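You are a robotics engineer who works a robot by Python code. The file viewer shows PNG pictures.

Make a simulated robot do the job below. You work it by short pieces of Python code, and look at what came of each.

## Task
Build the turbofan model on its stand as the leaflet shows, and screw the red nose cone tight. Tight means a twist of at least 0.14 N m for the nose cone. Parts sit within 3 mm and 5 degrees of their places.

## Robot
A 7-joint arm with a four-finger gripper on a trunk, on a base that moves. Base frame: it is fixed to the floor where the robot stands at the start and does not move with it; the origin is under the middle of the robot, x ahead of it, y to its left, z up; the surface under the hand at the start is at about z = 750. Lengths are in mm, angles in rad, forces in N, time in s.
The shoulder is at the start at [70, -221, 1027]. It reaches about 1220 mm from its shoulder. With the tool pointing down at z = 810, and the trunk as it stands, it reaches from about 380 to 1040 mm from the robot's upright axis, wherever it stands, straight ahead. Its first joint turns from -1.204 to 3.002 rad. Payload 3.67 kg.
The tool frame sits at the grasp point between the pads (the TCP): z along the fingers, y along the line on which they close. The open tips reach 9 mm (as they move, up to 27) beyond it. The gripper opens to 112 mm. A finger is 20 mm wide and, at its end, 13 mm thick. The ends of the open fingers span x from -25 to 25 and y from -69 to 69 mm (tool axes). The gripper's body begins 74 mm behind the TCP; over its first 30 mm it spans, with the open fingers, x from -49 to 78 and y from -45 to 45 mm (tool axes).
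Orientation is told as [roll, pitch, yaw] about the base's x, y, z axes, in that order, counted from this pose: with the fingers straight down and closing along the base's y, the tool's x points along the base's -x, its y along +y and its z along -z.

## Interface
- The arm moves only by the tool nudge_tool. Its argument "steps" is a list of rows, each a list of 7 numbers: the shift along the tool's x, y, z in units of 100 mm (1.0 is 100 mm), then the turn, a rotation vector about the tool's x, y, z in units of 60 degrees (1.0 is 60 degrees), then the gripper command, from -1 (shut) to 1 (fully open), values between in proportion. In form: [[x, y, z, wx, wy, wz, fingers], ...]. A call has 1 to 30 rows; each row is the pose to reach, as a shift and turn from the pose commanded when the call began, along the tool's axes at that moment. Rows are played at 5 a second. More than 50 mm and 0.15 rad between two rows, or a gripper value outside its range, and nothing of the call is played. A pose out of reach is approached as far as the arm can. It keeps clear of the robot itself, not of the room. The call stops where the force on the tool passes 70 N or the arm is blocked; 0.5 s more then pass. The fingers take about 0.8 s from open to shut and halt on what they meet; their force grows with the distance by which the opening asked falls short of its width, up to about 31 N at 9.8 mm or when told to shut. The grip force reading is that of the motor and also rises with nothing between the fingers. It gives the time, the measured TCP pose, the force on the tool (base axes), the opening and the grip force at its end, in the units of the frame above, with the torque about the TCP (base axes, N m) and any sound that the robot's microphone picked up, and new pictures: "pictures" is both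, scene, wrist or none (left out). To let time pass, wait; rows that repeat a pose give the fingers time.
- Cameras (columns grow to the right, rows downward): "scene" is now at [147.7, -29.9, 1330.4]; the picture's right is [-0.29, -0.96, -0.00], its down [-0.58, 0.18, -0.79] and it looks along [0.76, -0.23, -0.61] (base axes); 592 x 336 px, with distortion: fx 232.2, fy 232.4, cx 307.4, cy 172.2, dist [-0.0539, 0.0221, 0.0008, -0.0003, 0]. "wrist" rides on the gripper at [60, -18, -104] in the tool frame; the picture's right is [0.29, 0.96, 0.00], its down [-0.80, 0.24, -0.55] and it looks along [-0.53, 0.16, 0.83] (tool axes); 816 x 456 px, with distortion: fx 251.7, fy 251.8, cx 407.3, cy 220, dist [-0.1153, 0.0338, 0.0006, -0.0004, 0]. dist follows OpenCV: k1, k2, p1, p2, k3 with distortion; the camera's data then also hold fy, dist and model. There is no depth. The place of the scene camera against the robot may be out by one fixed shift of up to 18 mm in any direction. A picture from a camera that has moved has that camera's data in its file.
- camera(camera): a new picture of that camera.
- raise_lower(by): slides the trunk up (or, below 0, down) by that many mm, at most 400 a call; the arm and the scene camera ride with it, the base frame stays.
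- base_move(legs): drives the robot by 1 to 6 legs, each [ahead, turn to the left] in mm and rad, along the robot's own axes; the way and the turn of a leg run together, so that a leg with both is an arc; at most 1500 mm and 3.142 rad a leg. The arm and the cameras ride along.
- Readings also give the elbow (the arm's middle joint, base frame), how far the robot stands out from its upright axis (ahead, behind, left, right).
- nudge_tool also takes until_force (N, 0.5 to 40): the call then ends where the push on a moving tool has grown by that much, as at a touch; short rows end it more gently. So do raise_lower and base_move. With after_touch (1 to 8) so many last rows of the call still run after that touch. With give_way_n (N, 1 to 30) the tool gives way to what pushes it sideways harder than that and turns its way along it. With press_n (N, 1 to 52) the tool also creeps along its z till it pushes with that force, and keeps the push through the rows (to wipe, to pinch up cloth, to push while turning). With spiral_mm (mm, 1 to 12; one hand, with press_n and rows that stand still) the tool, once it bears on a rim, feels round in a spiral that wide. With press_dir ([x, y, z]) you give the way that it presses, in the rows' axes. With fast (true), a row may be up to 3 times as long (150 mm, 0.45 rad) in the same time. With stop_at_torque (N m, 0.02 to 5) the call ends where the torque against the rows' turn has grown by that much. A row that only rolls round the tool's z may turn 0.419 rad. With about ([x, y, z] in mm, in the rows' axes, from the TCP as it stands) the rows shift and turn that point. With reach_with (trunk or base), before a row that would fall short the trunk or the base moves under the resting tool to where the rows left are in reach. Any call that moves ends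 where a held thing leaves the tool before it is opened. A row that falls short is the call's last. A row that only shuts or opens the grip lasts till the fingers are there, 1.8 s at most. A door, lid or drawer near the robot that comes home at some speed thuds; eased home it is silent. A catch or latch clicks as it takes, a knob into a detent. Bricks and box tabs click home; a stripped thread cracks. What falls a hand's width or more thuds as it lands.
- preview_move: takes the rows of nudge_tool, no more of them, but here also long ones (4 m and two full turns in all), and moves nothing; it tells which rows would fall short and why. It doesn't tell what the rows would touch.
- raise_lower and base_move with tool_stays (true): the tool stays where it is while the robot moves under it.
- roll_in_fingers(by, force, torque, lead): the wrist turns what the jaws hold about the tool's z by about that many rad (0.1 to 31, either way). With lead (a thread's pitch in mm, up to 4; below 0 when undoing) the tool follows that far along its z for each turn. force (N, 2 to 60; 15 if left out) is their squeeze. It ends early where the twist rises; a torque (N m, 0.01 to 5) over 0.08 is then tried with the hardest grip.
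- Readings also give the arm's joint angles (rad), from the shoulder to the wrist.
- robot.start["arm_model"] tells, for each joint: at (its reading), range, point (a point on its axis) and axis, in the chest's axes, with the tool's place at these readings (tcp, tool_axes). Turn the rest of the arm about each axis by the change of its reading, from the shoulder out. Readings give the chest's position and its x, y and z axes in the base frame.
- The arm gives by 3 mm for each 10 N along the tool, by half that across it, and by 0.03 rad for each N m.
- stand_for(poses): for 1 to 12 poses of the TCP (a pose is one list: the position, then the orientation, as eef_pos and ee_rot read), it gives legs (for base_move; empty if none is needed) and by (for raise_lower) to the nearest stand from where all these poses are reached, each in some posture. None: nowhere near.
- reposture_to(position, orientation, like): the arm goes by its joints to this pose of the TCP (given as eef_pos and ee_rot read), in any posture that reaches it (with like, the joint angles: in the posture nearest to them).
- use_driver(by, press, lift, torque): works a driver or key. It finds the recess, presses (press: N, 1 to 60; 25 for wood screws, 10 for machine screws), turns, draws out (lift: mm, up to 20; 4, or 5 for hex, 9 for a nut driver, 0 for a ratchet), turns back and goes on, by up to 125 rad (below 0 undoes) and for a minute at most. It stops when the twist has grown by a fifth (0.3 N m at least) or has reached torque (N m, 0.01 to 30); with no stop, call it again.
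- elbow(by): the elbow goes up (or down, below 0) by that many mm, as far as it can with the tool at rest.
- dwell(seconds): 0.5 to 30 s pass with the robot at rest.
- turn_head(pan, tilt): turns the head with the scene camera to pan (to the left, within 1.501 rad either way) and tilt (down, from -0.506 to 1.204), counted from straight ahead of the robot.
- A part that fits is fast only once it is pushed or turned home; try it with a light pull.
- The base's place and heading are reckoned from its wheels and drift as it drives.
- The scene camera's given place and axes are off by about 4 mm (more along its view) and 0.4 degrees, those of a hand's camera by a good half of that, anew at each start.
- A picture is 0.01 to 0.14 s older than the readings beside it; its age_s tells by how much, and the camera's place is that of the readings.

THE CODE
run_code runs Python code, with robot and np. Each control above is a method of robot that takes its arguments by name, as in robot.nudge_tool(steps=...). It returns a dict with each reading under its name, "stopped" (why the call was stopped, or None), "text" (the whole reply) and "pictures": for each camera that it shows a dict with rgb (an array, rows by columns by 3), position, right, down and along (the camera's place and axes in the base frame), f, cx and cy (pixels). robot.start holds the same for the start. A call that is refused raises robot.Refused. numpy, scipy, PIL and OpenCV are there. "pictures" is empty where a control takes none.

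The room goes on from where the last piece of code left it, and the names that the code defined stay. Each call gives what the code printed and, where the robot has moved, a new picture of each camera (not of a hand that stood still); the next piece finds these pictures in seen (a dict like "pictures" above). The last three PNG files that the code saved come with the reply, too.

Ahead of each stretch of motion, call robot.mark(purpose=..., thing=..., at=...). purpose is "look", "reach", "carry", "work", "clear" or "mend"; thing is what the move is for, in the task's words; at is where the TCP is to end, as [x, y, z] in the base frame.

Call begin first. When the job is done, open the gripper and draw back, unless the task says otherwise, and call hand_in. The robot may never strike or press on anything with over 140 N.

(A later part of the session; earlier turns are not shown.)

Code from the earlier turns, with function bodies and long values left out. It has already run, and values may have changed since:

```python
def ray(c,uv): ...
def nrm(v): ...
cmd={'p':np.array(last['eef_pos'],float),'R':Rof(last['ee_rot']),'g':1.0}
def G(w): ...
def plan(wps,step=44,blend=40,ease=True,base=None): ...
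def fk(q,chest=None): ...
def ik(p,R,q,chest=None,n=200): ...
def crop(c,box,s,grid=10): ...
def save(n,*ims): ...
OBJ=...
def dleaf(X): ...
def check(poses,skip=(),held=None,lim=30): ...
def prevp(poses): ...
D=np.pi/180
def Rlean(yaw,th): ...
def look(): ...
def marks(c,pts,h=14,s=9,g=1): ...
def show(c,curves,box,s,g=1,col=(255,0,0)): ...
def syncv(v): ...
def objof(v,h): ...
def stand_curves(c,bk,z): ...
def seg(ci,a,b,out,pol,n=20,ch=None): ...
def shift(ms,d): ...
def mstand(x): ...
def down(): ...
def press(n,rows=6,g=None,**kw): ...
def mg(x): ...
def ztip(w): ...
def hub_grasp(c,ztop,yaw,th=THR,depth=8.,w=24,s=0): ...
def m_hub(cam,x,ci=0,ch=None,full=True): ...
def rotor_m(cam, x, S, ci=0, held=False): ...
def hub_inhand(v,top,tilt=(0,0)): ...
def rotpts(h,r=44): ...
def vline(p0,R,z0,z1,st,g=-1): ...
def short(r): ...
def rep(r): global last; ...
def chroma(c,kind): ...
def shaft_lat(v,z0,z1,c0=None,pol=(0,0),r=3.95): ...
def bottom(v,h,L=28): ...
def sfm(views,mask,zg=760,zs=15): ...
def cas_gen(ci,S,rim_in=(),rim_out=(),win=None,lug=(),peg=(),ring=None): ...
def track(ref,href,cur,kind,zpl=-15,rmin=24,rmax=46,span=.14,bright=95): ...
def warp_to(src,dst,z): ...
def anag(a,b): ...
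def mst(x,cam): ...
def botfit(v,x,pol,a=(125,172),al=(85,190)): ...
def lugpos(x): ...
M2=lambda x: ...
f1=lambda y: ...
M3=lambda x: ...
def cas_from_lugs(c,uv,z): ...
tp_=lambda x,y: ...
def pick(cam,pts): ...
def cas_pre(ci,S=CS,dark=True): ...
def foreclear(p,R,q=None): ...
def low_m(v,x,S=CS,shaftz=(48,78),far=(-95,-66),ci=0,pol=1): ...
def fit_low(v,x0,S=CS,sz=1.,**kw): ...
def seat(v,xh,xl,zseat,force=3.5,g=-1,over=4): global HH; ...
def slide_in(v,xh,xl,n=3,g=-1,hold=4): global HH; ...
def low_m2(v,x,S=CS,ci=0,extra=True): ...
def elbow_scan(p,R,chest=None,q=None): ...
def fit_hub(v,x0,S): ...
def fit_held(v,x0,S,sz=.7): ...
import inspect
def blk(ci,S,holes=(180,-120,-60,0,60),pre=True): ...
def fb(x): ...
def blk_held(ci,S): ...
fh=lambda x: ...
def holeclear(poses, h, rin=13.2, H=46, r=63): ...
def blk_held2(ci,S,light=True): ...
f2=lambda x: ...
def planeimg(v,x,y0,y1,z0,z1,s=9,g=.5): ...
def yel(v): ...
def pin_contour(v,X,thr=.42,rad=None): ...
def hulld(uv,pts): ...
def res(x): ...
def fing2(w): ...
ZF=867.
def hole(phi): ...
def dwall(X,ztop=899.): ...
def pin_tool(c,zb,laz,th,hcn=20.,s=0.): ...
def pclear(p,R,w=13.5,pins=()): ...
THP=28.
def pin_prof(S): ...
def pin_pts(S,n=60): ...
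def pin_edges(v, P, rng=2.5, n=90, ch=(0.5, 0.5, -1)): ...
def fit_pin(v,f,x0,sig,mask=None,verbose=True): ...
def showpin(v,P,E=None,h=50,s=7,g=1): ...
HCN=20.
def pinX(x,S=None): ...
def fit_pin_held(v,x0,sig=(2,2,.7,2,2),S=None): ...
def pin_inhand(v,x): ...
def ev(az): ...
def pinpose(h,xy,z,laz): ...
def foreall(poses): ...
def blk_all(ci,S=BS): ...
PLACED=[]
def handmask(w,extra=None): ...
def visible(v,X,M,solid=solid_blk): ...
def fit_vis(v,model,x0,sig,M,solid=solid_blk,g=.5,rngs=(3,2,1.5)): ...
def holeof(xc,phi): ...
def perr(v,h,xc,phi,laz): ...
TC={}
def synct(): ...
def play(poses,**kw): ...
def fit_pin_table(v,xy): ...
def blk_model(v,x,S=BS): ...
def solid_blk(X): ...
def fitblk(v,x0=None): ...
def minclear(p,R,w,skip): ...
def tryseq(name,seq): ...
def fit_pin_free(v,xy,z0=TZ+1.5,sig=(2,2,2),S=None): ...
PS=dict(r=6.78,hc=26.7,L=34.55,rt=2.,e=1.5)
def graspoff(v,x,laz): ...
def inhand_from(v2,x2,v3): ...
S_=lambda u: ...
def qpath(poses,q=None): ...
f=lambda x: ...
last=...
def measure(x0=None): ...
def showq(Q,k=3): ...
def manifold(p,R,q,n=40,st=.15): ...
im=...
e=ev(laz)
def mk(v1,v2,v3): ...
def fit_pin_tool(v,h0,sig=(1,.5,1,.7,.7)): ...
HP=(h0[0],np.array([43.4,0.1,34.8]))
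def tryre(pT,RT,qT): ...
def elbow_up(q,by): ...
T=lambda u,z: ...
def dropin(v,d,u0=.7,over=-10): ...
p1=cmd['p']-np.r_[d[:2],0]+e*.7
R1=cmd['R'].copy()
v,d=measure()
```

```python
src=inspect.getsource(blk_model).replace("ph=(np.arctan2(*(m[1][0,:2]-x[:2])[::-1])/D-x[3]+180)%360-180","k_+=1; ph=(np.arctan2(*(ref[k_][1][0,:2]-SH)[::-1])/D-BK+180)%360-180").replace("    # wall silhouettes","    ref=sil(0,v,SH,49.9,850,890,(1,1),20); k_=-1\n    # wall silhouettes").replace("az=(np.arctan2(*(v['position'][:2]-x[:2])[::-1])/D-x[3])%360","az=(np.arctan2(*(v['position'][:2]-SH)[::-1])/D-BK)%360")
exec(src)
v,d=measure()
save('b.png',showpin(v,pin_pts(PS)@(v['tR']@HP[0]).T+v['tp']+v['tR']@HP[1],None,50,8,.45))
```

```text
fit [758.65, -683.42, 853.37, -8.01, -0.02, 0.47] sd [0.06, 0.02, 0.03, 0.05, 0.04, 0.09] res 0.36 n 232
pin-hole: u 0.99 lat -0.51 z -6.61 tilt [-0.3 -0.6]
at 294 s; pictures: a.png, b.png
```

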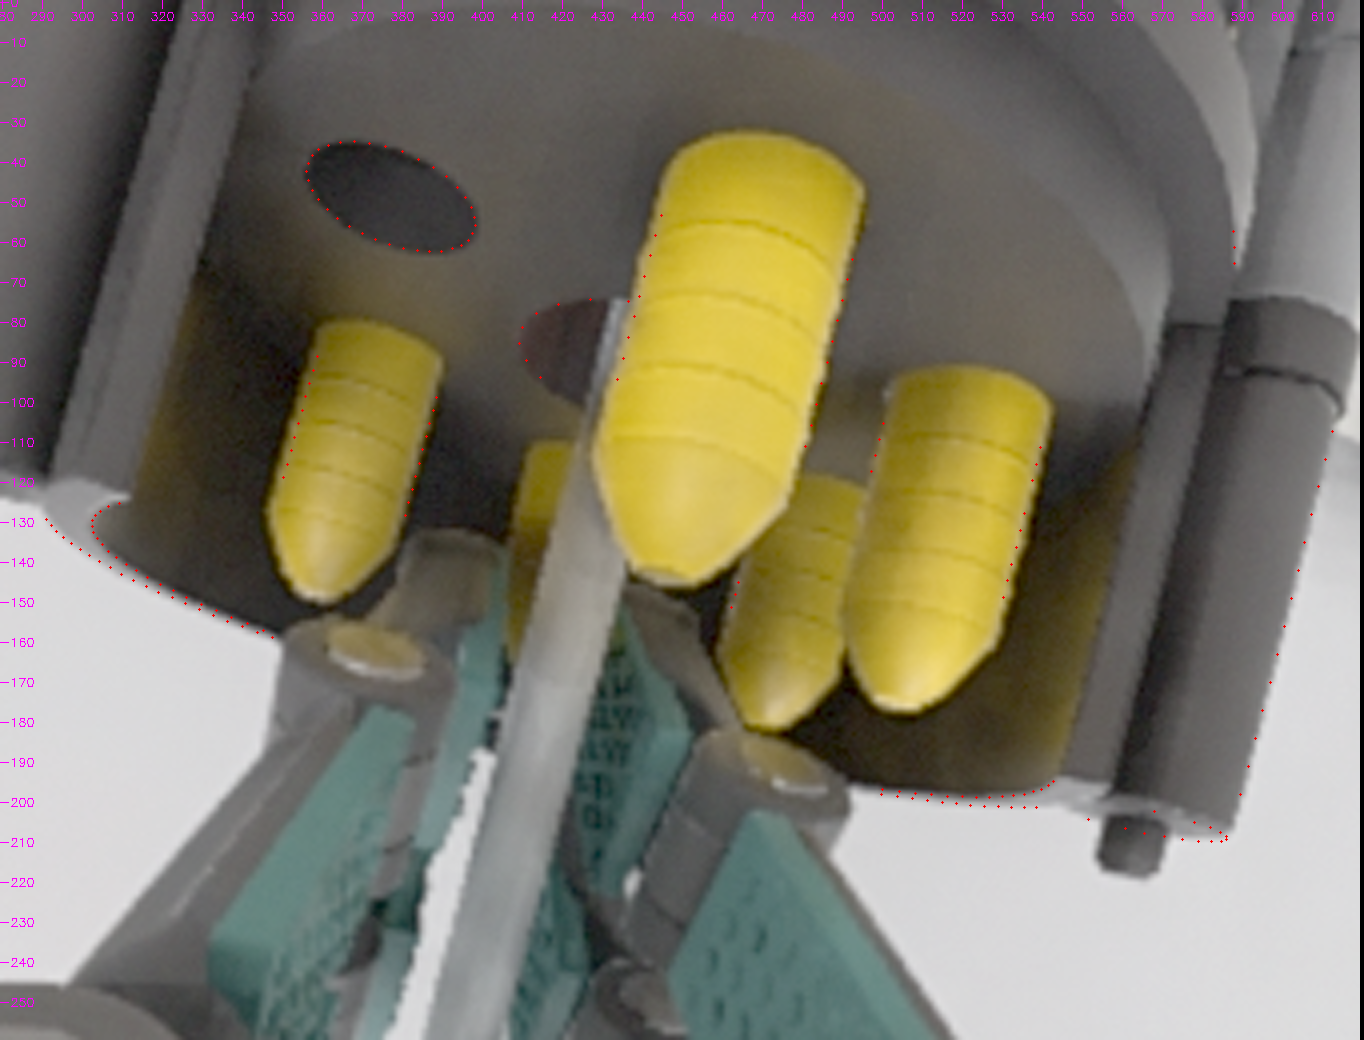

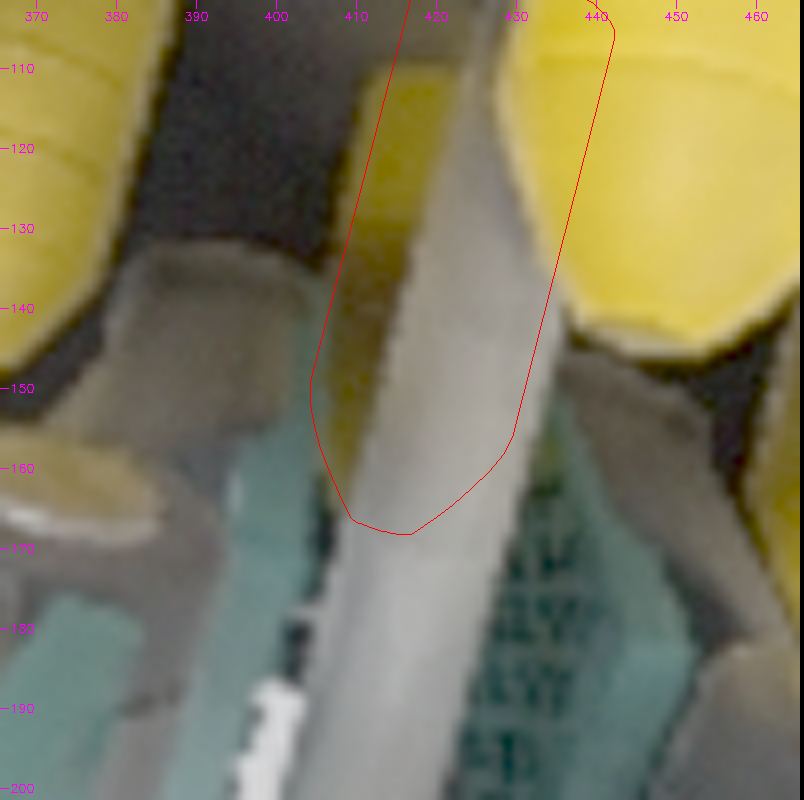

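```python
PLACED.append(0); syncv(v); p0,R0_=cmd['p'].copy(),cmd['R'].copy(); q0=np.array(last['joint angles'])
up=[(p0+[0,0,z],R0_,G(w)) for z,w in((8,16.8),(22,18),(48,26),(82,26),(118,26),(150,26))]
pE,RE=pin_tool(hole(-120)+ev(232)[:2]*25,914,232,THP,HCN); pE2,_=pin_tool(hole(-120),ZF-8,232,THP,HCN)
for LA in(80,100,250,270,300,340):
    pg,Rg=pin_tool(OBJ['p1'],750,LA,THP,HCN); lm=(172+LA)/2
    w1=[(p0+[0,0,200],R0_,G(26),25),(np.array([690,-400,1120.]),Rlean((172*.7+LA*.3-180)*D,40*D),G(24),100),(np.array([520,-185,1040.]),Rlean((172*.2+LA*.8-180)*D,28*D),G(24),80),(pg+[10,6,100],Rg,G(24),40),(pg,Rg,G(24),0)]
    ps=up+plan(w1,step=44,base=dict(p=up[-1][0],R=R0_,g=G(26))); Q=qpath(ps,q0); print('LA',LA,len(ps),Q[-1].round(2).tolist(),'err',Q[:,7].max().round(1),'fore',Q[:,8].min().round(),'dq',abs(np.diff(Q[:,:7],axis=0)).max().round(2)); check(ps[3:],skip=('p1',),lim=50)
    w2=[(pg+[10,6,100],Rg,-1,40),(np.array([520,-190,1060.]),Rlean((232*.3+LA*.7-180)*D,28*D),-1,80),(np.array([660,-480,1120.]),Rlean((232*.8+LA*.2-180)*D,28*D),-1,80),(pE+[-25,0,110],RE,-1,40),(pE,RE,-1,0),(pE2,RE,-1,0)]
    ps2=plan(w2,step=44,base=dict(p=pg,R=Rg,g=-1)); Q2=qpath(ps2,Q[-1,:7]); print('   ->E',len(ps2),Q2[-1].round(2).tolist(),'err',Q2[:,7].max().round(1),'fore',Q2[:,8].min().round(),'dq',abs(np.diff(Q2[:,:7],axis=0)).max().round(2))
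```

```text
LA 80 28 [2.15, -0.4, 0.02, 2.33, -0.91, -0.19, 3.0, 41.06, 134.67, 1476.38] err 41.1 fore 36.0 dq 0.98
clear: {'leaf': (20, 24.0), 'table': (21, 24.0), 'shaft': (6, 0.0)} wrist-shoulder 404 692 rows 25
   ->E 29 [2.22, 0.8, -0.21, 1.3, -2.82, 0.81, 1.22, 0.22, 150.37, 1433.31] err 34.7 fore 146.0 dq 0.3
LA 100 28 [2.08, -0.24, 0.17, 2.45, 1.06, 0.6, 0.73, 0.3, 174.28, 1458.26] err 4.3 fore 36.0 dq 1.47
clear: {'leaf': (20, 14.3), 'table': (21, 24.0), 'shaft': (6, 0.0)} wrist-shoulder 375 692 rows 25
   ->E 27 [2.24, 0.88, -0.11, 1.3, 0.12, -0.79, -1.8, 0.24, 146.51, 1420.93] err 11.8 fore 147.0 dq 0.25
LA 250 28 [2.04, 0.11, -0.17, 2.49, -0.91, 0.78, -0.62, 0.0, 104.72, 1446.41] err 24.3 fore 36.0 dq 0.22
clear: {'leaf': (32, 15.3), 'table': (21, 24.0), 'shaft': (6, 0.0)} wrist-shoulder 351 692 rows 25
   ->E 25 [2.11, 0.56, -0.5, 1.3, -2.29, 0.96, 0.93, 0.19, 157.56, 1438.06] err 24.3 fore 111.0 dq 0.38
LA 270 28 [2.05, 0.03, -0.21, 2.43, -1.21, 0.71, -0.62, 0.3, 76.18, 1454.16] err 0.3 fore 36.0 dq 0.2
clear: {'leaf': (9, 24.0), 'table': (21, 24.0), 'shaft': (6, 0.0)} wrist-shoulder 381 692 rows 25
   ->E 25 [2.05, 0.47, -0.61, 1.3, -2.12, 1.05, 0.86, 0.18, 158.8, 1425.89] err 0.2 fore 85.0 dq 0.2
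LA 300 30 [2.11, 0.22, -0.07, 2.35, -1.83, 0.32, -0.52, 0.0, 36.28, 1473.35] err 0.2 fore 36.0 dq 0.14
clear: {'leaf': (-3, 24.7), 'table': (21, 26.0), 'shaft': (6, 0.0)} wrist-shoulder 423 692 rows 27
   ->E 25 [2.02, 0.45, -0.65, 1.3, -2.07, 1.08, 0.84, 0.18, 159.05, 1420.52] err 0.2 fore 45.0 dq 0.13
LA 340 33 [2.1, -0.04, -0.08, 2.28, -2.44, 0.38, -0.4, 0.29, 21.75, 1477.23] err 0.3 fore 22.0 dq 0.13
clear: {'leaf': (15, 29.0), 'table': (21, 29.0), 'shaft': (6, 0.0)} wrist-shoulder 457 692 rows 30
   ->E 25 [2.02, 0.44, -0.66, 1.3, -2.05, 1.09, 0.83, 0.18, 159.12, 1418.58] err 0.2 fore 30.0 dq 0.11
at 294 s; pictures: none, as the robot has not moved
```

```python
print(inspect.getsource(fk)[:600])
def qpathc(poses,q,ch):
    Q=[]
    for p,R,g in poses: q,er,pts=ik(p,R,q,ch); Q.append(np.r_[q,er,dleaf(np.linspace(pts[3],pts[5],40)).min()-43,pts[3][2]])
    return np.array(Q)
ch=np.array(last['chest position'])+[0,0,100]; qu=qpath(up[:3],q0)[-1,:7]; pu=up[2][0]+[0,0,100]
for LA in(215,235,250):
    pg,Rg=pin_tool(OBJ['p1'],750,LA,THP,HCN)
    w1=[(p0+[0,0,205],R0_,G(26),25),(np.array([680,-430,1130.]),Rlean((172*.7+LA*.3-180)*D,42*D),G(24),100),(np.array([500,-185,1075.]),Rlean((172*.2+LA*.8-180)*D,28*D),G(24),80),(pg+[6,6,110],Rg,G(24),40),(pg,Rg,G(24),0)]
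    ps=plan(w1,step=44,base=dict(p=pu,R=R0_,g=G(26))); Q=qpathc(ps,qu,ch); print('LA',LA,len(ps),Q[-1].round(2).tolist(),'err',Q[:,7].max().round(1),'fore',Q[:,8].min().round(),'dq',abs(np.diff(Q[:,:7],axis=0)).max().round(2),'q4max',Q[:,3].max().round(2)); check(ps,skip=('p1',),lim=50)
    w2=[(pg+[6,6,110],Rg,-1,40),(np.array([500,-185,1090.]),Rlean((232*.3+LA*.7-180)*D,28*D),-1,80),(np.array([650,-470,1130.]),Rlean((232*.8+LA*.2-180)*D,28*D),-1,80),(pE+[-35,0,110],RE,-1,40),(pE,RE,-1,0),(pE2,RE,-1,0)]
    ps2=plan(w2,step=44,base=dict(p=pg,R=Rg,g=-1)); Q2=qpathc(ps2,Q[-1,:7],ch); print('   ->E',len(ps2),Q2[-1].round(2).tolist(),'err',Q2[:,7].max().round(1),'fore',Q2[:,8].min().round(),'dq',abs(np.diff(Q2[:,:7],axis=0)).max().round(2)); check(ps2,skip=('p1',),lim=50)
```

```text
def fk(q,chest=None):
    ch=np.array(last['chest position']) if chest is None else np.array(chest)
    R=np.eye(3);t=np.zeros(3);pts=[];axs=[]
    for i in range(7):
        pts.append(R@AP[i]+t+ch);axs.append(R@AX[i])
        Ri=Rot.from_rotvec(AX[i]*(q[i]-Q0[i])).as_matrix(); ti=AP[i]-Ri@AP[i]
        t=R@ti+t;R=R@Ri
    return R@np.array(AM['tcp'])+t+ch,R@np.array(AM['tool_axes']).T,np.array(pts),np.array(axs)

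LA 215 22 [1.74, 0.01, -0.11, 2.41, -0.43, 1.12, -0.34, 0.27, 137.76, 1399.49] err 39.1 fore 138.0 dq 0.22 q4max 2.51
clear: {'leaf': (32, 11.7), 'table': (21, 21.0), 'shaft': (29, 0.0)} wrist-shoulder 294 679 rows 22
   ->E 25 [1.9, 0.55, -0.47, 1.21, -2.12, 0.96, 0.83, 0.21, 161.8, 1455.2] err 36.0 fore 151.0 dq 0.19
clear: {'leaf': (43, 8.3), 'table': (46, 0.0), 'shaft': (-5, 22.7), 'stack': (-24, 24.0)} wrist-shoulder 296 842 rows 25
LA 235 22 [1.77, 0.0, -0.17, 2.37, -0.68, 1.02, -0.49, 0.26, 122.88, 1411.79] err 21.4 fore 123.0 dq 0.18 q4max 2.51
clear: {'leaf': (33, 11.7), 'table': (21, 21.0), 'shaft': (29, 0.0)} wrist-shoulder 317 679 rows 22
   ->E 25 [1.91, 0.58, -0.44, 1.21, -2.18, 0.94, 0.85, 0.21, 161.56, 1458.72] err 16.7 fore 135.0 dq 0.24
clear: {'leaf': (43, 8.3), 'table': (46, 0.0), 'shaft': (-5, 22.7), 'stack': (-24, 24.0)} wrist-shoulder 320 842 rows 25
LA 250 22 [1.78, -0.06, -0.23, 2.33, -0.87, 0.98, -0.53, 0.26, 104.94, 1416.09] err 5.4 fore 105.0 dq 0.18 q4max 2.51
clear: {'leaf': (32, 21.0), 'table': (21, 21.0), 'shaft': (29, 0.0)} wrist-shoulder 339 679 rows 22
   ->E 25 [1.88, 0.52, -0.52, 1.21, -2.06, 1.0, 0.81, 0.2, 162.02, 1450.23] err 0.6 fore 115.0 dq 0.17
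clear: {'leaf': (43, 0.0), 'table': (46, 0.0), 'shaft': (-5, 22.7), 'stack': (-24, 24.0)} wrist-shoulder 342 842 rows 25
at 294 s; pictures: none, as the robot has not moved
```

```python
LA=240.; pg,Rg=pin_tool(OBJ['p1'],750,LA,THP,HCN,s=-.5); ppre=pg+[0,0,34]
w1=[(p0+[0,0,205],R0_,G(26),25),(np.array([720,-440,1110.]),Rlean(15*D,42*D),G(24),100),(np.array([600,-180,1020.]),Rlean(45*D,28*D),G(24),80),(np.array([450,-185,905.]),Rg,G(24),50),(ppre+[0,0,18],Rg,G(24),12),(ppre,Rg,G(24),0)]
ps=plan(w1,step=44,base=dict(p=pu,R=R0_,g=G(26))); Q=qpathc(ps+[(pg,Rg,1)],qu,ch); print(len(ps),Q[-1].round(2).tolist(),'err',Q[:,7].max().round(1),'fore',Q[:,8].min().round(),'dq',abs(np.diff(Q[:,:7],axis=0)).max().round(2),'q4max',Q[:,3].max().round(2)); check(ps+[(pg,Rg,G(23))],skip=('p1',),lim=60)
for q in ps[:4]: print(q[0].round(),pclear(q[0],q[1],26))
```

```text
21 [1.73, -0.2, -0.29, 2.36, -0.76, 1.14, -0.33, 0.0, 118.32, 1389.81] err 0.0 fore 118.0 dq 0.13 q4max 2.45
clear: {'leaf': (33, 13.7), 'table': (21, 21.0), 'shaft': (29, 0.0), 'whiteL': (57, 21.0)} wrist-shoulder 351 679 rows 22
[ 780. -686. 1087.] {'wall': 150.6, 'shF': 30.2, 'shB': 78.3, 'floor': 185.5, 'leaf': 120.4, 'room': 73.9}
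[ 775. -666. 1119.] {'wall': 182.8, 'shF': 52.8, 'shB': 102.2, 'floor': 217.1, 'leaf': 134.4, 'room': 80.7}
[ 765. -623. 1118.] {'wall': 179.8, 'shF': 59.1, 'shB': 115.9, 'floor': 215.4, 'leaf': 128.8, 'room': 95.6}
[ 754. -582. 1116.] {'wall': 178.7, 'shF': 87.4, 'shB': 134.2, 'floor': 215.9, 'leaf': 125.8, 'room': 110.5}
at 294 s; pictures: none, as the robot has not moved
```

```python
robot.mark(purpose='clear',thing='yellow pin',at=[float(x) for x in pu])
r=play([(p0,R0_,G(16.8))])
r=play([(p0+[0,0,8],R0_,G(16.8)),(p0+[0,0,22],R0_,G(18)),(p0+[0,0,40],R0_,G(26))])
Wv1=look(); cur=[pin_pts(PS,24)[-24:]+[*hole(a),859] for a in PLACED]
save('a.png',show(Wv1,cur,(300,0,580,200),5,.45))
```

```text
t 294.3 pos [779.5, -685.6, 916.0] F [-0.2, 0.0, 0.8] mF [-0.04, -0.27, 0.89] T [0.02, 0.0, -0.02] w 16.4 gf 0.1 q7 0.468 elbz 1451.4 
t 295.4 pos [780.3, -685.0, 956.6] F [-1.2, -0.2, 0.3] mF None T [0.0, 0.0, -0.01] w 26.6 gf 0.1 q7 0.489 elbz 1485.9
at 295 s; pictures: scene, wrist, a.png
```

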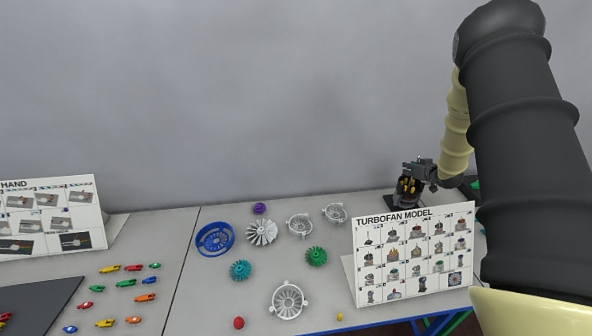

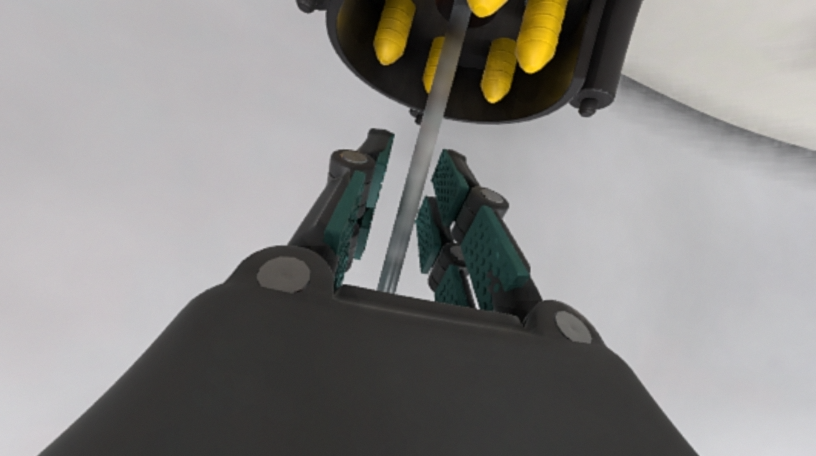

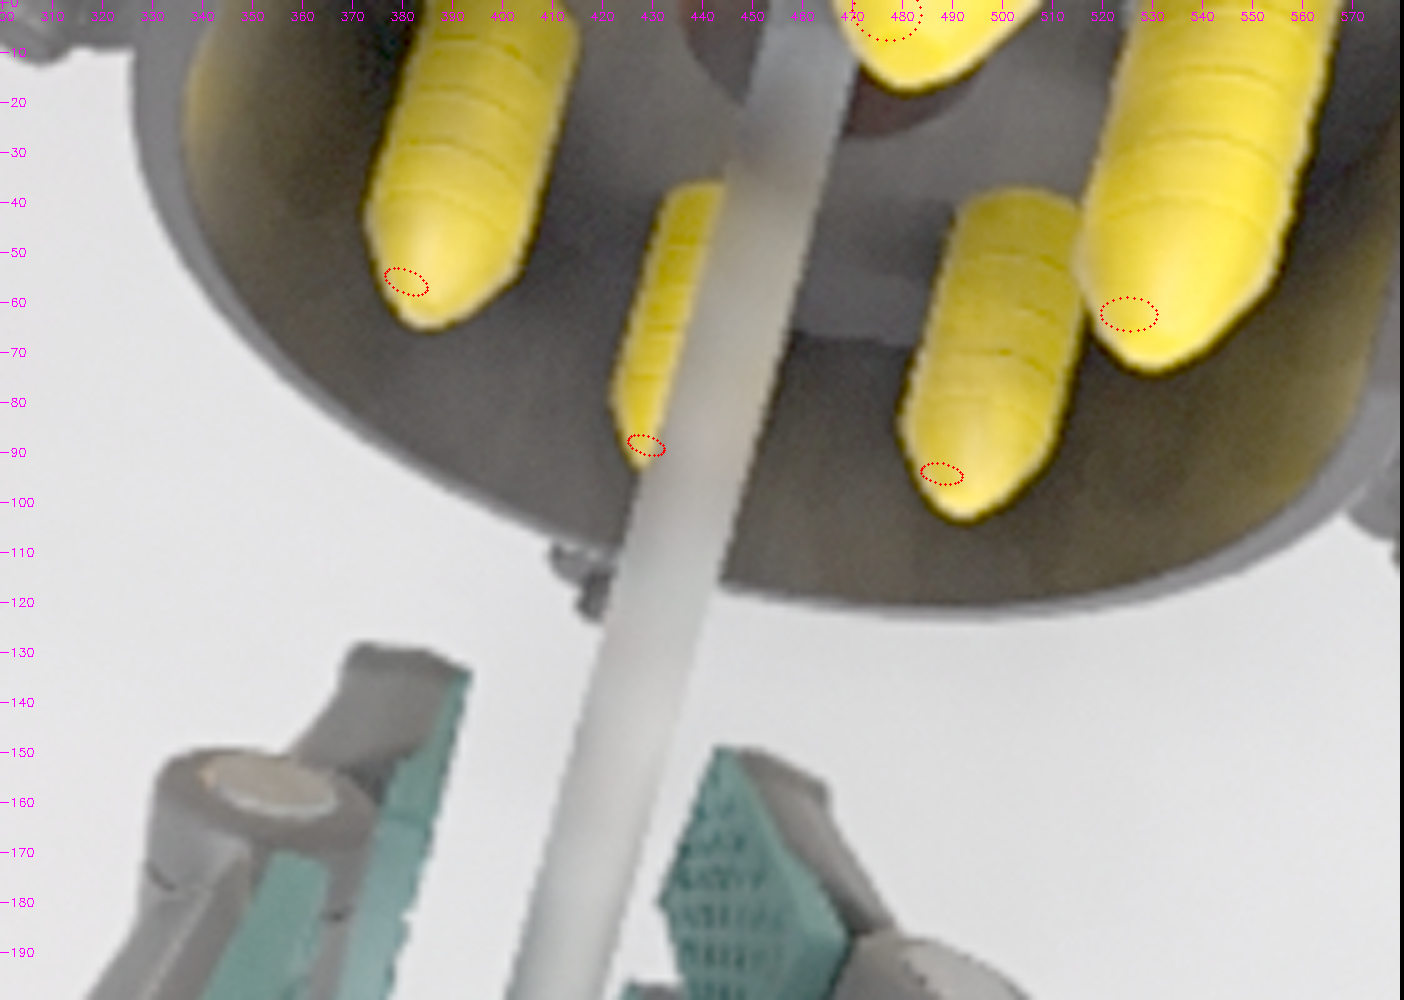

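```python
r=robot.raise_lower(by=100); rep(r); print(r['chest position'])
v=look(); syncv(v); TC.update(p=cmd['p'].copy(),R=cmd['R'].copy()); cmd['g']=G(26)
ps=plan(w1,step=44); check(ps,skip=('p1',),lim=45); prevp(ps+[(pg,Rg,1)]); print(qpath(ps)[:,8].min(),pclear(*ps[1][:2],26))
```

```text
t 297.1 pos [780.7, -685.7, 1055.6] F [-0.8, 0.0, 1.1] mF None T [-0.02, 0.03, 0.01] w 26.6 gf 0.1 q7 0.489 elbz 1583.7 
[0.3, -1.5, 1345.5]
clear: {'leaf': (33, 13.7), 'shaft': (23, 0.0)} wrist-shoulder 411 695 rows 21
every row is in reach
118.26723208637839 {'wall': 181.1, 'shF': 52.6, 'shB': 98.7, 'floor': 215.8, 'leaf': 134.6, 'room': 78.3}
at 297 s; pictures: scene, wrist
```

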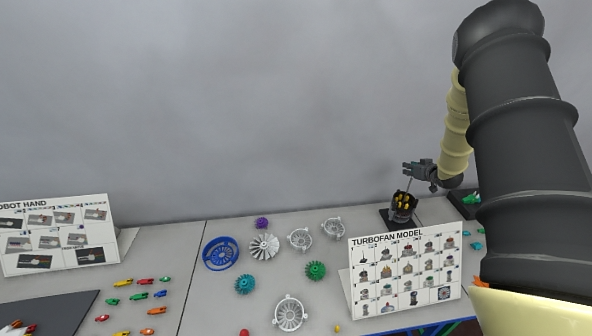

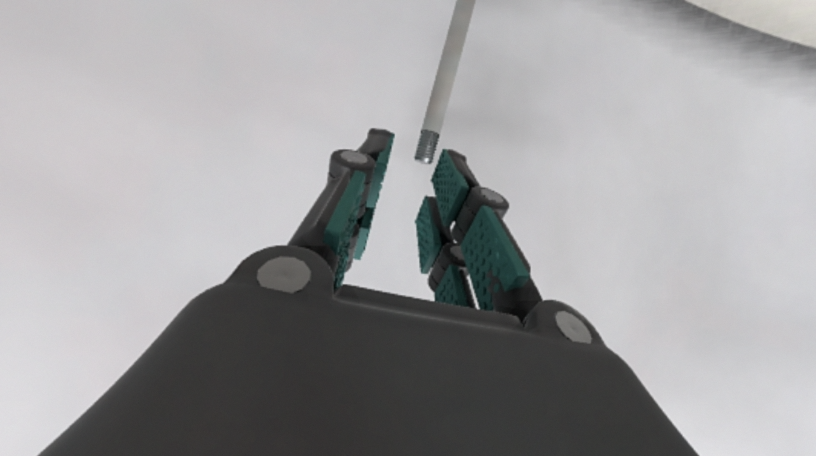

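```python
KP='p1'; robot.mark(purpose='reach',thing='yellow pin',at=[float(x) for x in pg])
r=play(ps); print(r['joint angles'],r['chest position'])
Wx=look(); print(Wx['tp']-ppre)
xp,im=fit_pin_free(Wx,OBJ[KP],750,sig=(2,2,1)); save('a.png',im)
```

```text
t 297.9 pos [779.8, -685.7, 1058.6] F [0.7, 0.3, 1.7] mF None T [-0.01, 0.05, -0.01] w 26.6 gf 0.0 q7 0.49 elbz 1586.7 STOP stopped in row 2: the arm was blocked (forearm on something outside); the commanded pose is now the measured o
    {'the forearm leant on something, up to 36 N': '', 'stops so far': 1}
[2.175, 0.414, -0.545, 1.744, -0.737, 0.862, 0.49] [-0.0, -1.4, 1345.9]
[ 374.2 -482.7  220.4]
Traceback (most recent call last):
  File "code186", line 4, in <module>
    xp,im=fit_pin_free(Wx,OBJ[KP],750,sig=(2,2,1)); save('a.png',im)
          ~~~~~~~~~~~~^^^^^^^^^^^^^^^^^^^^^^^^^^^^
  File "code134", line 4, in fit_pin_free
    x=least_squares(lambda x:np.r_[hulld(proj(v,f(x)),c)/3,(x-x0)/sig],x0,loss='soft_l1').x
      ~~~~~~~~~~~~~^^^^^^^^^^^^^^^^^^^^^^^^^^^^^^^^^^^^^^^^^^^^^^^^^^^^^^^^^^^^^^^^^^^^^^
  File "code134", line 4, in <lambda>
    x=least_squares(lambda x:np.r_[hulld(proj(v,f(x)),c)/3,(x-x0)/sig],x0,loss='soft_l1').x
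                                   ~~~~~^^^^^^^^^^^^^^^^
  File "code101", line 20, in hulld
    E=ConvexHull(uv).equations; return (pts@E[:,:2].T+E[:,2]).max(1)
                                        ~~~^~~~~~~~~~
ValueError: matmul: Input operand 0 does not have enough dimensions (has 0, gufunc core with signature (n?,k),(k,m?)->(n?,m?) requires 1)
at 298 s; pictures: scene, wrist
```

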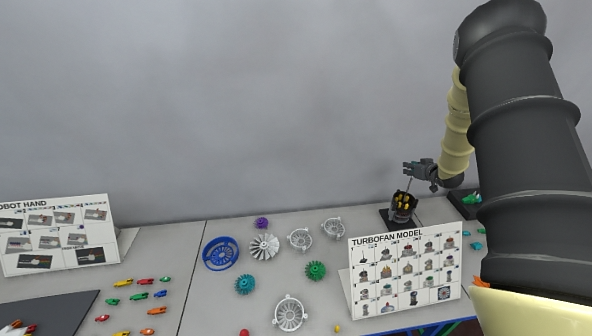

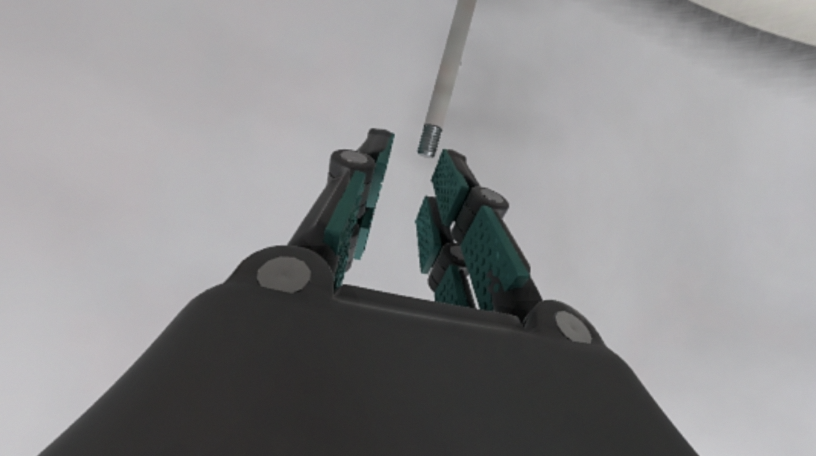

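```python
print(last['text']); print(fk(last['joint angles'])[2].round())
robot.mark(purpose='look',thing='what the forearm met',at=[float(x) for x in last['eef_pos']])
r=robot.turn_head(pan=-0.35,tilt=-0.15); sc=r['pictures']['scene']; SU=sc; print(sc['position'],sc['along'])
save('a.png',crop(sc,(0,0,592,336),2,50))
```

```text
time: 297.9
eef_pos: [779.8, -685.7, 1058.6]
ee_rot: [-0.022, -1.055, -0.121]
ft_force: [0.7, 0.3, 1.7]
ft_torque: [-0.01, 0.05, -0.01]
grip_width: 26.6
finger_force: 0.0
joint angles: [2.175, 0.414, -0.545, 1.744, -0.737, 0.862, 0.49]
elbow: [469.6, -448.8, 1586.7]
joints allow a turn about the tool's z of: [4.887, -5.76]
the forearm leant on something, up to 36 N
trunk travel left (down, up): [-793.0, 47.0]
robot x, y, heading: [-0.3, -0.4, 0.002]
stands out: [819.0, 280.0, 300.0, 718.0]
chest position: [-0.0, -1.4, 1345.9]
chest axes: [[1.0, 0.0, -0.0004], [0.0, 1.0, 0.0009], [0.0004, -0.0009, 1.0]]
head pan, tilt: [-0.293, 0.653]
stops so far: 1
stopped in row 2: the arm was blocked (forearm on something outside); the commanded pose is now the measured one
[[  70. -137. 1346.]
 [  70. -223. 1346.]
 [ 188. -285. 1427.]
 [ 473. -449. 1587.]
 [ 530. -528. 1462.]
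 [ 589. -658. 1168.]
 [ 636. -665. 1141.]]
[ 148.5  -37.2 1736.7] [ 0.9 -0.3  0.1]
at 299 s; pictures: scene, wrist, a.png
```

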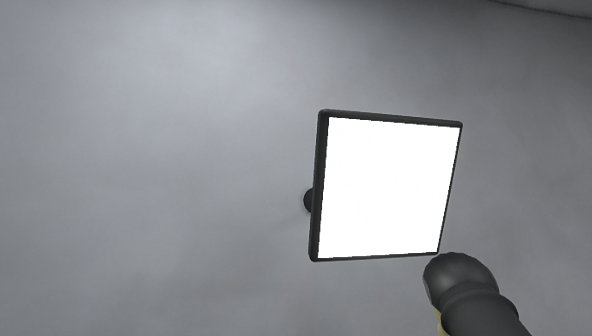

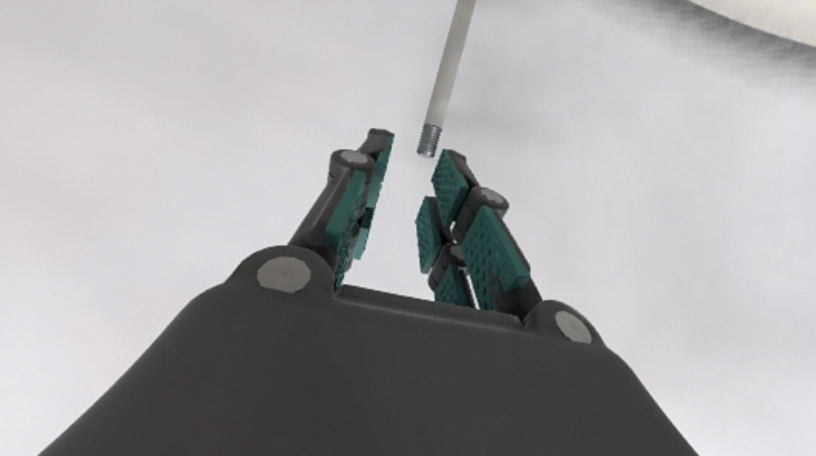

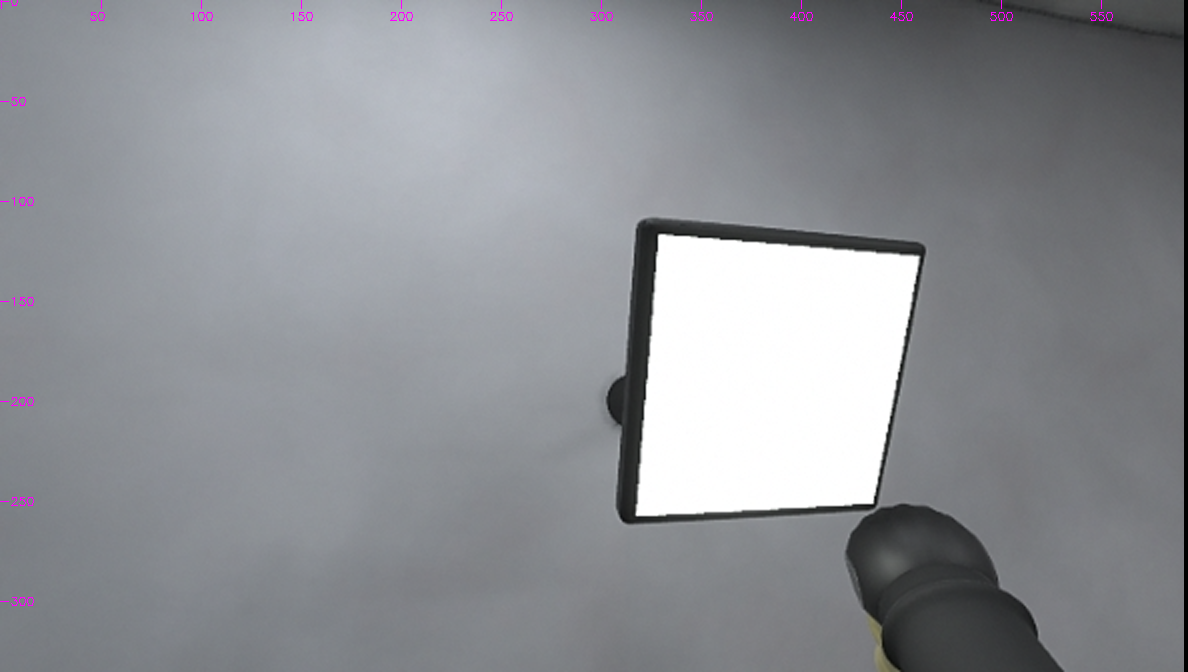

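```python
save('a.png',marks(SU,[(329,117),(459,128),(437,251),(318,258)],h=14,s=10))
uv=np.array([(328.6,116.9),(459.3,127.6),(436.6,251.2),(317.8,257.8)]); dr=ray(SU,uv); o=np.array(SU['position'])
# parallelogram: t0 d0 + t2 d2 = t1 d1 + t3 d3
t=np.linalg.svd(np.c_[dr[0],-dr[1],dr[2],-dr[3]])[2][-1]; t=t/t[2]
E=np.array(last['elbow']); tc=(E-o)@dr[2]; print('ray miss',np.linalg.norm(o+dr[2]*tc-E),'t',tc)
for sc_ in(tc-30,tc,tc+30,tc+60):
    C=o+dr*(t*sc_)[:,None]; print(round(sc_),C.round().tolist(),'sides',np.linalg.norm(C[1]-C[0]).round(),np.linalg.norm(C[3]-C[0]).round(),'angle',round(np.degrees(np.arccos(nrm(C[1]-C[0])@nrm(C[3]-C[0])))),'dist elbow',np.linalg.norm(C[2]-E).round())
```

```text
ray miss 70.26557399884122 t 538.5930923346617
509 [[439.0, -177.0, 1866.0], [404.0, -401.0, 1867.0], [480.0, -414.0, 1654.0], [515.0, -190.0, 1654.0]] sides 227.0 226.0 angle 90 dist elbow 76.0
539 [[456.0, -185.0, 1874.0], [419.0, -423.0, 1874.0], [499.0, -437.0, 1649.0], [537.0, -199.0, 1649.0]] sides 241.0 239.0 angle 90 dist elbow 70.0
569 [[474.0, -193.0, 1881.0], [434.0, -444.0, 1882.0], [519.0, -459.0, 1644.0], [559.0, -208.0, 1644.0]] sides 254.0 253.0 angle 90 dist elbow 76.0
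599 [[491.0, -201.0, 1889.0], [449.0, -466.0, 1890.0], [538.0, -481.0, 1640.0], [580.0, -217.0, 1639.0]] sides 268.0 266.0 angle 90 dist elbow 92.0
at 299 s; pictures: a.png
```

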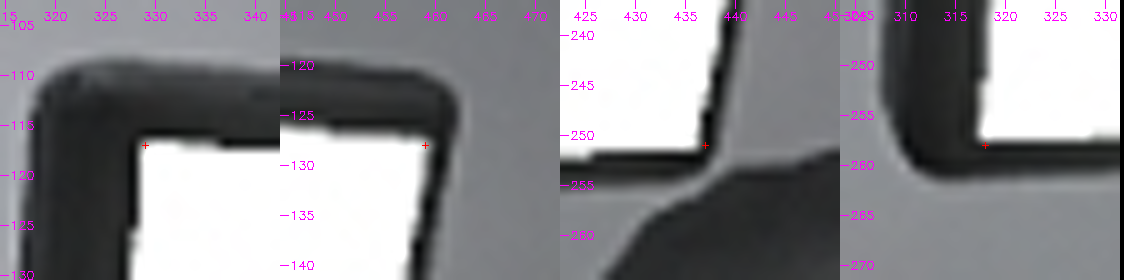

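```python
LP=[]
for sc_ in(515,540,570):
    C=o+dr*(t*sc_)[:,None]; a=nrm(C[2]-C[3]); b=nrm(C[0]-C[3]); n=np.cross(a,b); n*=np.sign(n[0]); L_=np.linalg.norm(C[2]-C[3])
    LP+=[C[3]+a*u+b*w+n*k for u in np.linspace(-10,L_+10,16) for w in np.linspace(-10,L_+10,16) for k in(0,30)]
from scipy.spatial import cKDTree
LT=cKDTree(np.array(LP))
def lampd(pts):
    return min(LT.query(pts[3])[0]-62,LT.query(np.linspace(pts[1],pts[3],12))[0].min()-62,LT.query(np.linspace(pts[3],pts[5],12))[0].min()-52)
def qpath(poses,q=None,ch=None):
    q=np.array(last['joint angles']) if q is None else q; Q=[]
    for p,R,g in poses: q,er,pts=ik(p,R,q,ch); Q.append(np.r_[q,er,dleaf(np.linspace(pts[3],pts[5],40)).min()-43,pts[3][2],lampd(pts)])
    return np.array(Q)
def qsum(Q): print('end q',Q[-1,:7].round(2).tolist(),'err',Q[:,7].max().round(1),'fore',Q[:,8].min().round(),'lamp',Q[:,10].min().round(),'@',Q[:,10].argmin(),'elbz max',Q[:,9].max().round(),'dq',abs(np.diff(Q[:,:7],axis=0)).max().round(2))
print('now',lampd(fk(last['joint angles'])[2]))
def elbow_move(q,by,side=1,ch=None):
    p,R=fk(q,ch)[:2]; z0=fk(q,ch)[2][3][2]; q=np.array(q)
    for k in range(300):
        a,Ra,pts,ax=fk(q,ch); J=np.r_[np.cross(ax,a-pts).T/300,ax.T]; n=np.linalg.svd(J)[2][-1]
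        dz=fk(q+.01*n,ch)[2][3][2]-pts[3][2]
        if abs(pts[3][2]-z0)>=abs(by) or (by>0 and abs(dz)<.08): break
        q=ik(p,R,q+.03*np.sign(dz*by)*n,ch)[0]
    return q
q0=np.array(last['joint angles']); v=look(); syncv(v); TC.update(p=cmd['p'].copy(),R=cmd['R'].copy()); p0,R0_=cmd['p'].copy(),cmd['R'].copy()
w1=[(p0+[0,0,38],R0_,G(26),18),(np.array([740,-440,1075.]),Rlean(15*D,46*D),G(24),100),(np.array([620,-170,1000.]),Rlean(45*D,28*D),G(24),80),(np.array([450,-185,905.]),Rg,G(24),50),(ppre+[0,0,18],Rg,G(24),12),(ppre,Rg,G(24),0)]
ps=plan(w1,step=44); check(ps,skip=('p1',),lim=50)
for by in(-1,-60,-110,-160):
    qe=elbow_move(q0,by); print(by,fk(qe)[2][3].round(),qe.round(2).tolist()); Q=qpath(ps+[(pg,Rg,1)],qe); qsum(Q); print('   ',Q[::2,10].round().tolist(),Q[::2,9].round().tolist())
```

```text
now -1.6706267305157638
clear: {'leaf': (9, 13.0), 'shaft': (24, 0.3)} wrist-shoulder 412 693 rows 21
-1 [ 478. -442. 1585.] [2.17, 0.4, -0.56, 1.74, -0.73, 0.87, 0.51]
end q [1.72, -0.22, -0.3, 2.36, -0.75, 1.16, -0.31] err 0.3 fore 107.0 lamp -40.0 @ 6 elbz max 1666.0 dq 0.12
    [-18.0, -36.0, -40.0, -40.0, -39.0, -32.0, -9.0, 26.0, 57.0, 120.0, 166.0] [1604.0, 1634.0, 1652.0, 1663.0, 1666.0, 1663.0, 1655.0, 1623.0, 1565.0, 1480.0, 1422.0]
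-60 [ 546. -337. 1525.] [1.98, 0.17, -0.77, 1.74, -0.66, 1.07, 0.79]
end q [1.68, -0.33, -0.37, 2.36, -0.75, 1.24, -0.22] err 0.3 fore 107.0 lamp -7.0 @ 5 elbz max 1605.0 dq 0.13
    [29.0, 5.0, -4.0, -4.0, 33.0, 94.0, 98.0, 103.0, 122.0, 170.0, 207.0] [1543.0, 1569.0, 1581.0, 1587.0, 1585.0, 1577.0, 1605.0, 1592.0, 1537.0, 1455.0, 1400.0]
-110 [ 571. -288. 1476.] [1.87, 0.07, -0.9, 1.74, -0.6, 1.17, 0.94]
end q [1.68, -0.33, -0.37, 2.36, -0.75, 1.24, -0.22] err 0.3 fore 107.0 lamp 53.0 @ 3 elbz max 1605.0 dq 0.13
    [80.0, 58.0, 53.0, 79.0, 122.0, 99.0, 98.0, 103.0, 122.0, 170.0, 207.0] [1494.0, 1515.0, 1523.0, 1525.0, 1521.0, 1574.0, 1605.0, 1592.0, 1537.0, 1455.0, 1400.0]
-160 [ 584. -251. 1426.] [1.76, -0.01, -1.01, 1.74, -0.53, 1.25, 1.07]
end q [1.68, -0.33, -0.37, 2.36, -0.75, 1.24, -0.22] err 0.3 fore 107.0 lamp 97.0 @ 11 elbz max 1605.0 dq 0.13
    [132.0, 114.0, 123.0, 156.0, 119.0, 99.0, 98.0, 103.0, 122.0, 170.0, 207.0] [1442.0, 1459.0, 1464.0, 1463.0, 1524.0, 1574.0, 1605.0, 1592.0, 1537.0, 1455.0, 1400.0]
at 299 s; pictures: none, as the robot has not moved
```

```python
robot.mark(purpose='mend',thing='elbow away from the lamp',at=[float(x) for x in p0])
r=robot.elbow(by=-120); rep(r); print(r['joint angles'],r['elbow'])
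r=robot.turn_head(pan=-0.293,tilt=0.72); last=r
v=look(); syncv(v); TC.update(p=cmd['p'].copy(),R=cmd['R'].copy()); p0,R0_=cmd['p'].copy(),cmd['R'].copy()
w1=[(p0+[0,0,42],R0_,G(26),18),(np.array([730,-440,1100.]),Rlean(15*D,44*D),G(24),100),(np.array([605,-160,1030.]),Rlean(45*D,28*D),G(24),80),(np.array([450,-178,915.]),Rg,G(24),50),(ppre+[0,0,18],Rg,G(24),12),(ppre,Rg,G(24),0)]
ps=plan(w1,step=44); check(ps,skip=('p1',),lim=50); prevp(ps+[(pg,Rg,1)]); Q=qpath(ps+[(pg,Rg,1)]); qsum(Q); print(Q[::2,10].round().tolist(),Q[::2,9].round().tolist())
```

```text
t 300.3 pos [779.3, -687.1, 1056.4] F [-1.2, 0.3, 0.0] mF None T [0.01, 0.0, -0.01] w 26.6 gf 0.0 q7 0.44 elbz 1587.7 STOP the arm was blocked; the commanded pose is now the measured one
    {'out of reach, approached as far as the arm can': 'row 1', 'the forearm leant on something, up to 48 N': '', 'stops so far': 2}
[2.197, 0.454, -0.513, 1.742, -0.74, 0.833, 0.44] [461.4, -465.0, 1587.7]
clear: {'leaf': (39, 14.0), 'shaft': (21, 0.0)} wrist-shoulder 407 694 rows 22
every row is in reach
end q [1.73, -0.18, -0.28, 2.36, -0.75, 1.13, -0.35] err 0.3 fore 118.0 lamp -24.0 @ 3 elbz max 1701.0 dq 0.12
[-2.0, -23.0, -24.0, -23.0, -23.0, -21.0, -15.0, 1.0, 15.0, 68.0, 137.0, 186.0] [1607.0, 1647.0, 1673.0, 1691.0, 1700.0, 1700.0, 1696.0, 1673.0, 1616.0, 1536.0, 1446.0, 1394.0]
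at 302 s; pictures: scene, wrist
```

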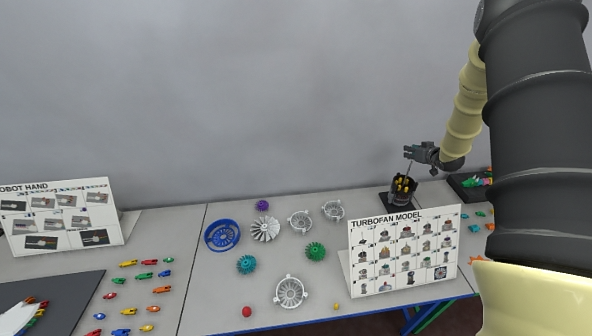

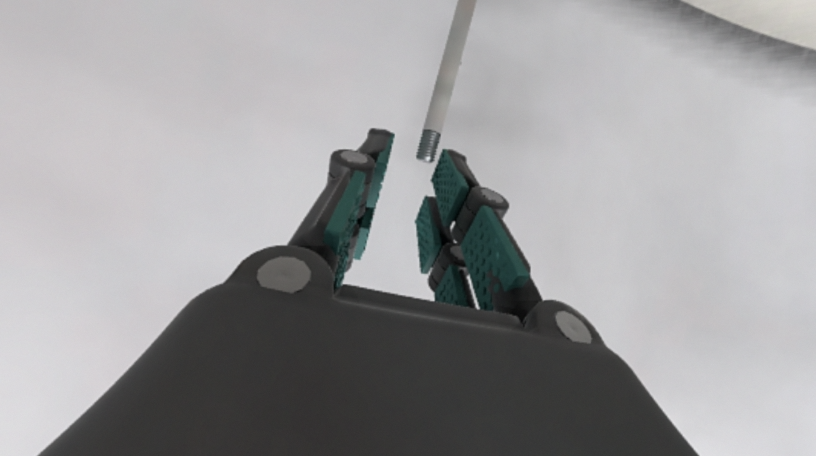

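```python
q0=np.array(last['joint angles']); print(last['chest position'],q0)
ch=np.array(last['chest position'])-[0,0,60]; pb=p0-[0,0,60]
print('after lowering: lamp',lampd(fk(q0,ch)[2]),pclear(pb,R0_,26))
for by in(-1,-80,-130):
  for sgn in(1,-1):
    qs=q0.copy()
    if sgn<0:
        a,Ra,pts,ax=fk(qs,ch); J=np.r_[np.cross(ax,a-pts).T/300,ax.T]; n=np.linalg.svd(J)[2][-1]; n*=np.sign(n[1]); qs=ik(a,Ra,qs+.3*n,ch)[0]
    qe=elbow_move(qs,by,ch=ch)
    w1=[(pb+[0,0,100],R0_,G(26),18),(np.array([735,-440,1090.]),Rlean(15*D,44*D),G(24),100),(np.array([620,-140,1000.]),Rlean(45*D,28*D),G(24),80),(np.array([470,-150,880.]),Rg,G(24),40),(ppre+[4,6,12],Rg,G(24),12),(ppre,Rg,G(24),0)]
    ps=plan(w1,step=44,base=dict(p=pb,R=R0_,g=G(26))); Q=qpath(ps+[(pg,Rg,1)],qe,ch); print(by,sgn,fk(qe,ch)[2][3].round(),end=' '); qsum(Q)
check(ps,skip=('p1',),lim=50)
```

```text
[-0.1, -1.4, 1345.2] [ 2.2  0.5 -0.5  1.7 -0.7  0.8  0.4]
after lowering: lamp 56.97524591042615 {'wall': 63.3, 'shF': 7.9, 'shB': 35.3, 'floor': 94.5, 'leaf': 62.6, 'room': 75.9}
-1 1 [ 465. -460. 1528.] end q [1.86, -0.21, -0.3, 2.45, -0.81, 1.13, -0.31] err 0.4 fore 88.0 lamp 10.0 @ 3 elbz max 1671.0 dq 0.13
-1 -1 [ 395. -546. 1533.] end q [1.89, -0.06, -0.22, 2.45, -0.79, 1.01, -0.44] err 0.4 fore 88.0 lamp -4.0 @ 17 elbz max 1672.0 dq 0.11
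-80 1 [ 556. -318. 1447.] end q [1.83, -0.29, -0.35, 2.45, -0.81, 1.19, -0.24] err 0.4 fore 88.0 lamp 30.0 @ 6 elbz max 1611.0 dq 0.15
-80 -1 [ 254. -680. 1453.] end q [1.95, 0.37, -0.02, 2.45, -0.59, 0.7, -0.92] err 0.4 fore 88.0 lamp -6.0 @ 16 elbz max 1641.0 dq 0.1
-130 1 [ 577. -272. 1395.] end q [1.83, -0.29, -0.35, 2.45, -0.81, 1.19, -0.24] err 0.4 fore 88.0 lamp 95.0 @ 4 elbz max 1611.0 dq 0.15
-130 -1 [ 212. -710. 1402.] end q [1.94, 0.6, 0.09, 2.45, -0.36, 0.59, -1.28] err 0.4 fore 88.0 lamp 5.0 @ 16 elbz max 1629.0 dq 0.12
clear: {'leaf': (18, 14.3), 'shaft': (7, 0.0)} wrist-shoulder 420 709 rows 23
at 302 s; pictures: none, as the robot has not moved
```

```python
r=robot.raise_lower(by=-60); rep(r); print(r['elbow'],r['chest position'],lampd(fk(r['joint angles'])[2]))
if not r['stopped']:
    r=robot.elbow(by=-130); rep(r); print(r['joint angles'],r['elbow'],lampd(fk(r['joint angles'])[2]))
v=look(); syncv(v); TC.update(p=cmd['p'].copy(),R=cmd['R'].copy()); p0,R0_=cmd['p'].copy(),cmd['R'].copy()
w1=[(p0+[0,0,100],R0_,G(26),18),(np.array([740,-440,1095.]),Rlean(15*D,44*D),G(24),100),(np.array([630,-125,1010.]),Rlean(45*D,28*D),G(24),80),(np.array([470,-145,880.]),Rg,G(24),40),(ppre+[4,6,12],Rg,G(24),12),(ppre,Rg,G(24),0)]
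ps=plan(w1,step=44); check(ps,skip=('p1',),lim=50); prevp(ps+[(pg,Rg,1)]); Q=qpath(ps+[(pg,Rg,1)]); qsum(Q); print(Q[::2,10].round().tolist(),Q[::2,9].round().tolist())
```

```text
t 303.2 pos [778.9, -686.9, 996.8] F [-0.9, 0.4, 0.8] mF None T [-0.01, 0.0, 0.0] w 26.6 gf 0.1 q7 0.442 elbz 1531.1 
    {'the forearm leant on something, up to 6 N': '', 'stops so far': 2}
[461.0, -466.5, 1531.1] [0.5, -1.2, 1284.9] 57.01077914459245
t 305.2 pos [777.9, -686.9, 996.7] F [-0.6, 0.2, -0.3] mF None T [-0.04, 0.03, 0.0] w 26.6 gf 0.0 q7 0.991 elbz 1396.1 
    {'stops so far': 2}
[1.826, 0.042, -0.941, 1.742, -0.571, 1.203, 0.991] [579.0, -272.0, 1396.1] 176.94936260066265
clear: {'leaf': (36, 15.3), 'shaft': (7, 0.0)} wrist-shoulder 380 694 rows 24
every row is in reach
end q [1.82, -0.28, -0.34, 2.45, -0.81, 1.19, -0.25] err 0.4 fore 88.0 lamp 93.0 @ 4 elbz max 1621.0 dq 0.15
[161.0, 105.0, 93.0, 104.0, 139.0, 109.0, 106.0, 115.0, 125.0, 123.0, 149.0, 173.0, 216.0] [1412.0, 1467.0, 1481.0, 1490.0, 1490.0, 1554.0, 1594.0, 1618.0, 1612.0, 1566.0, 1497.0, 1434.0, 1380.0]
at 305 s; pictures: scene, wrist
```

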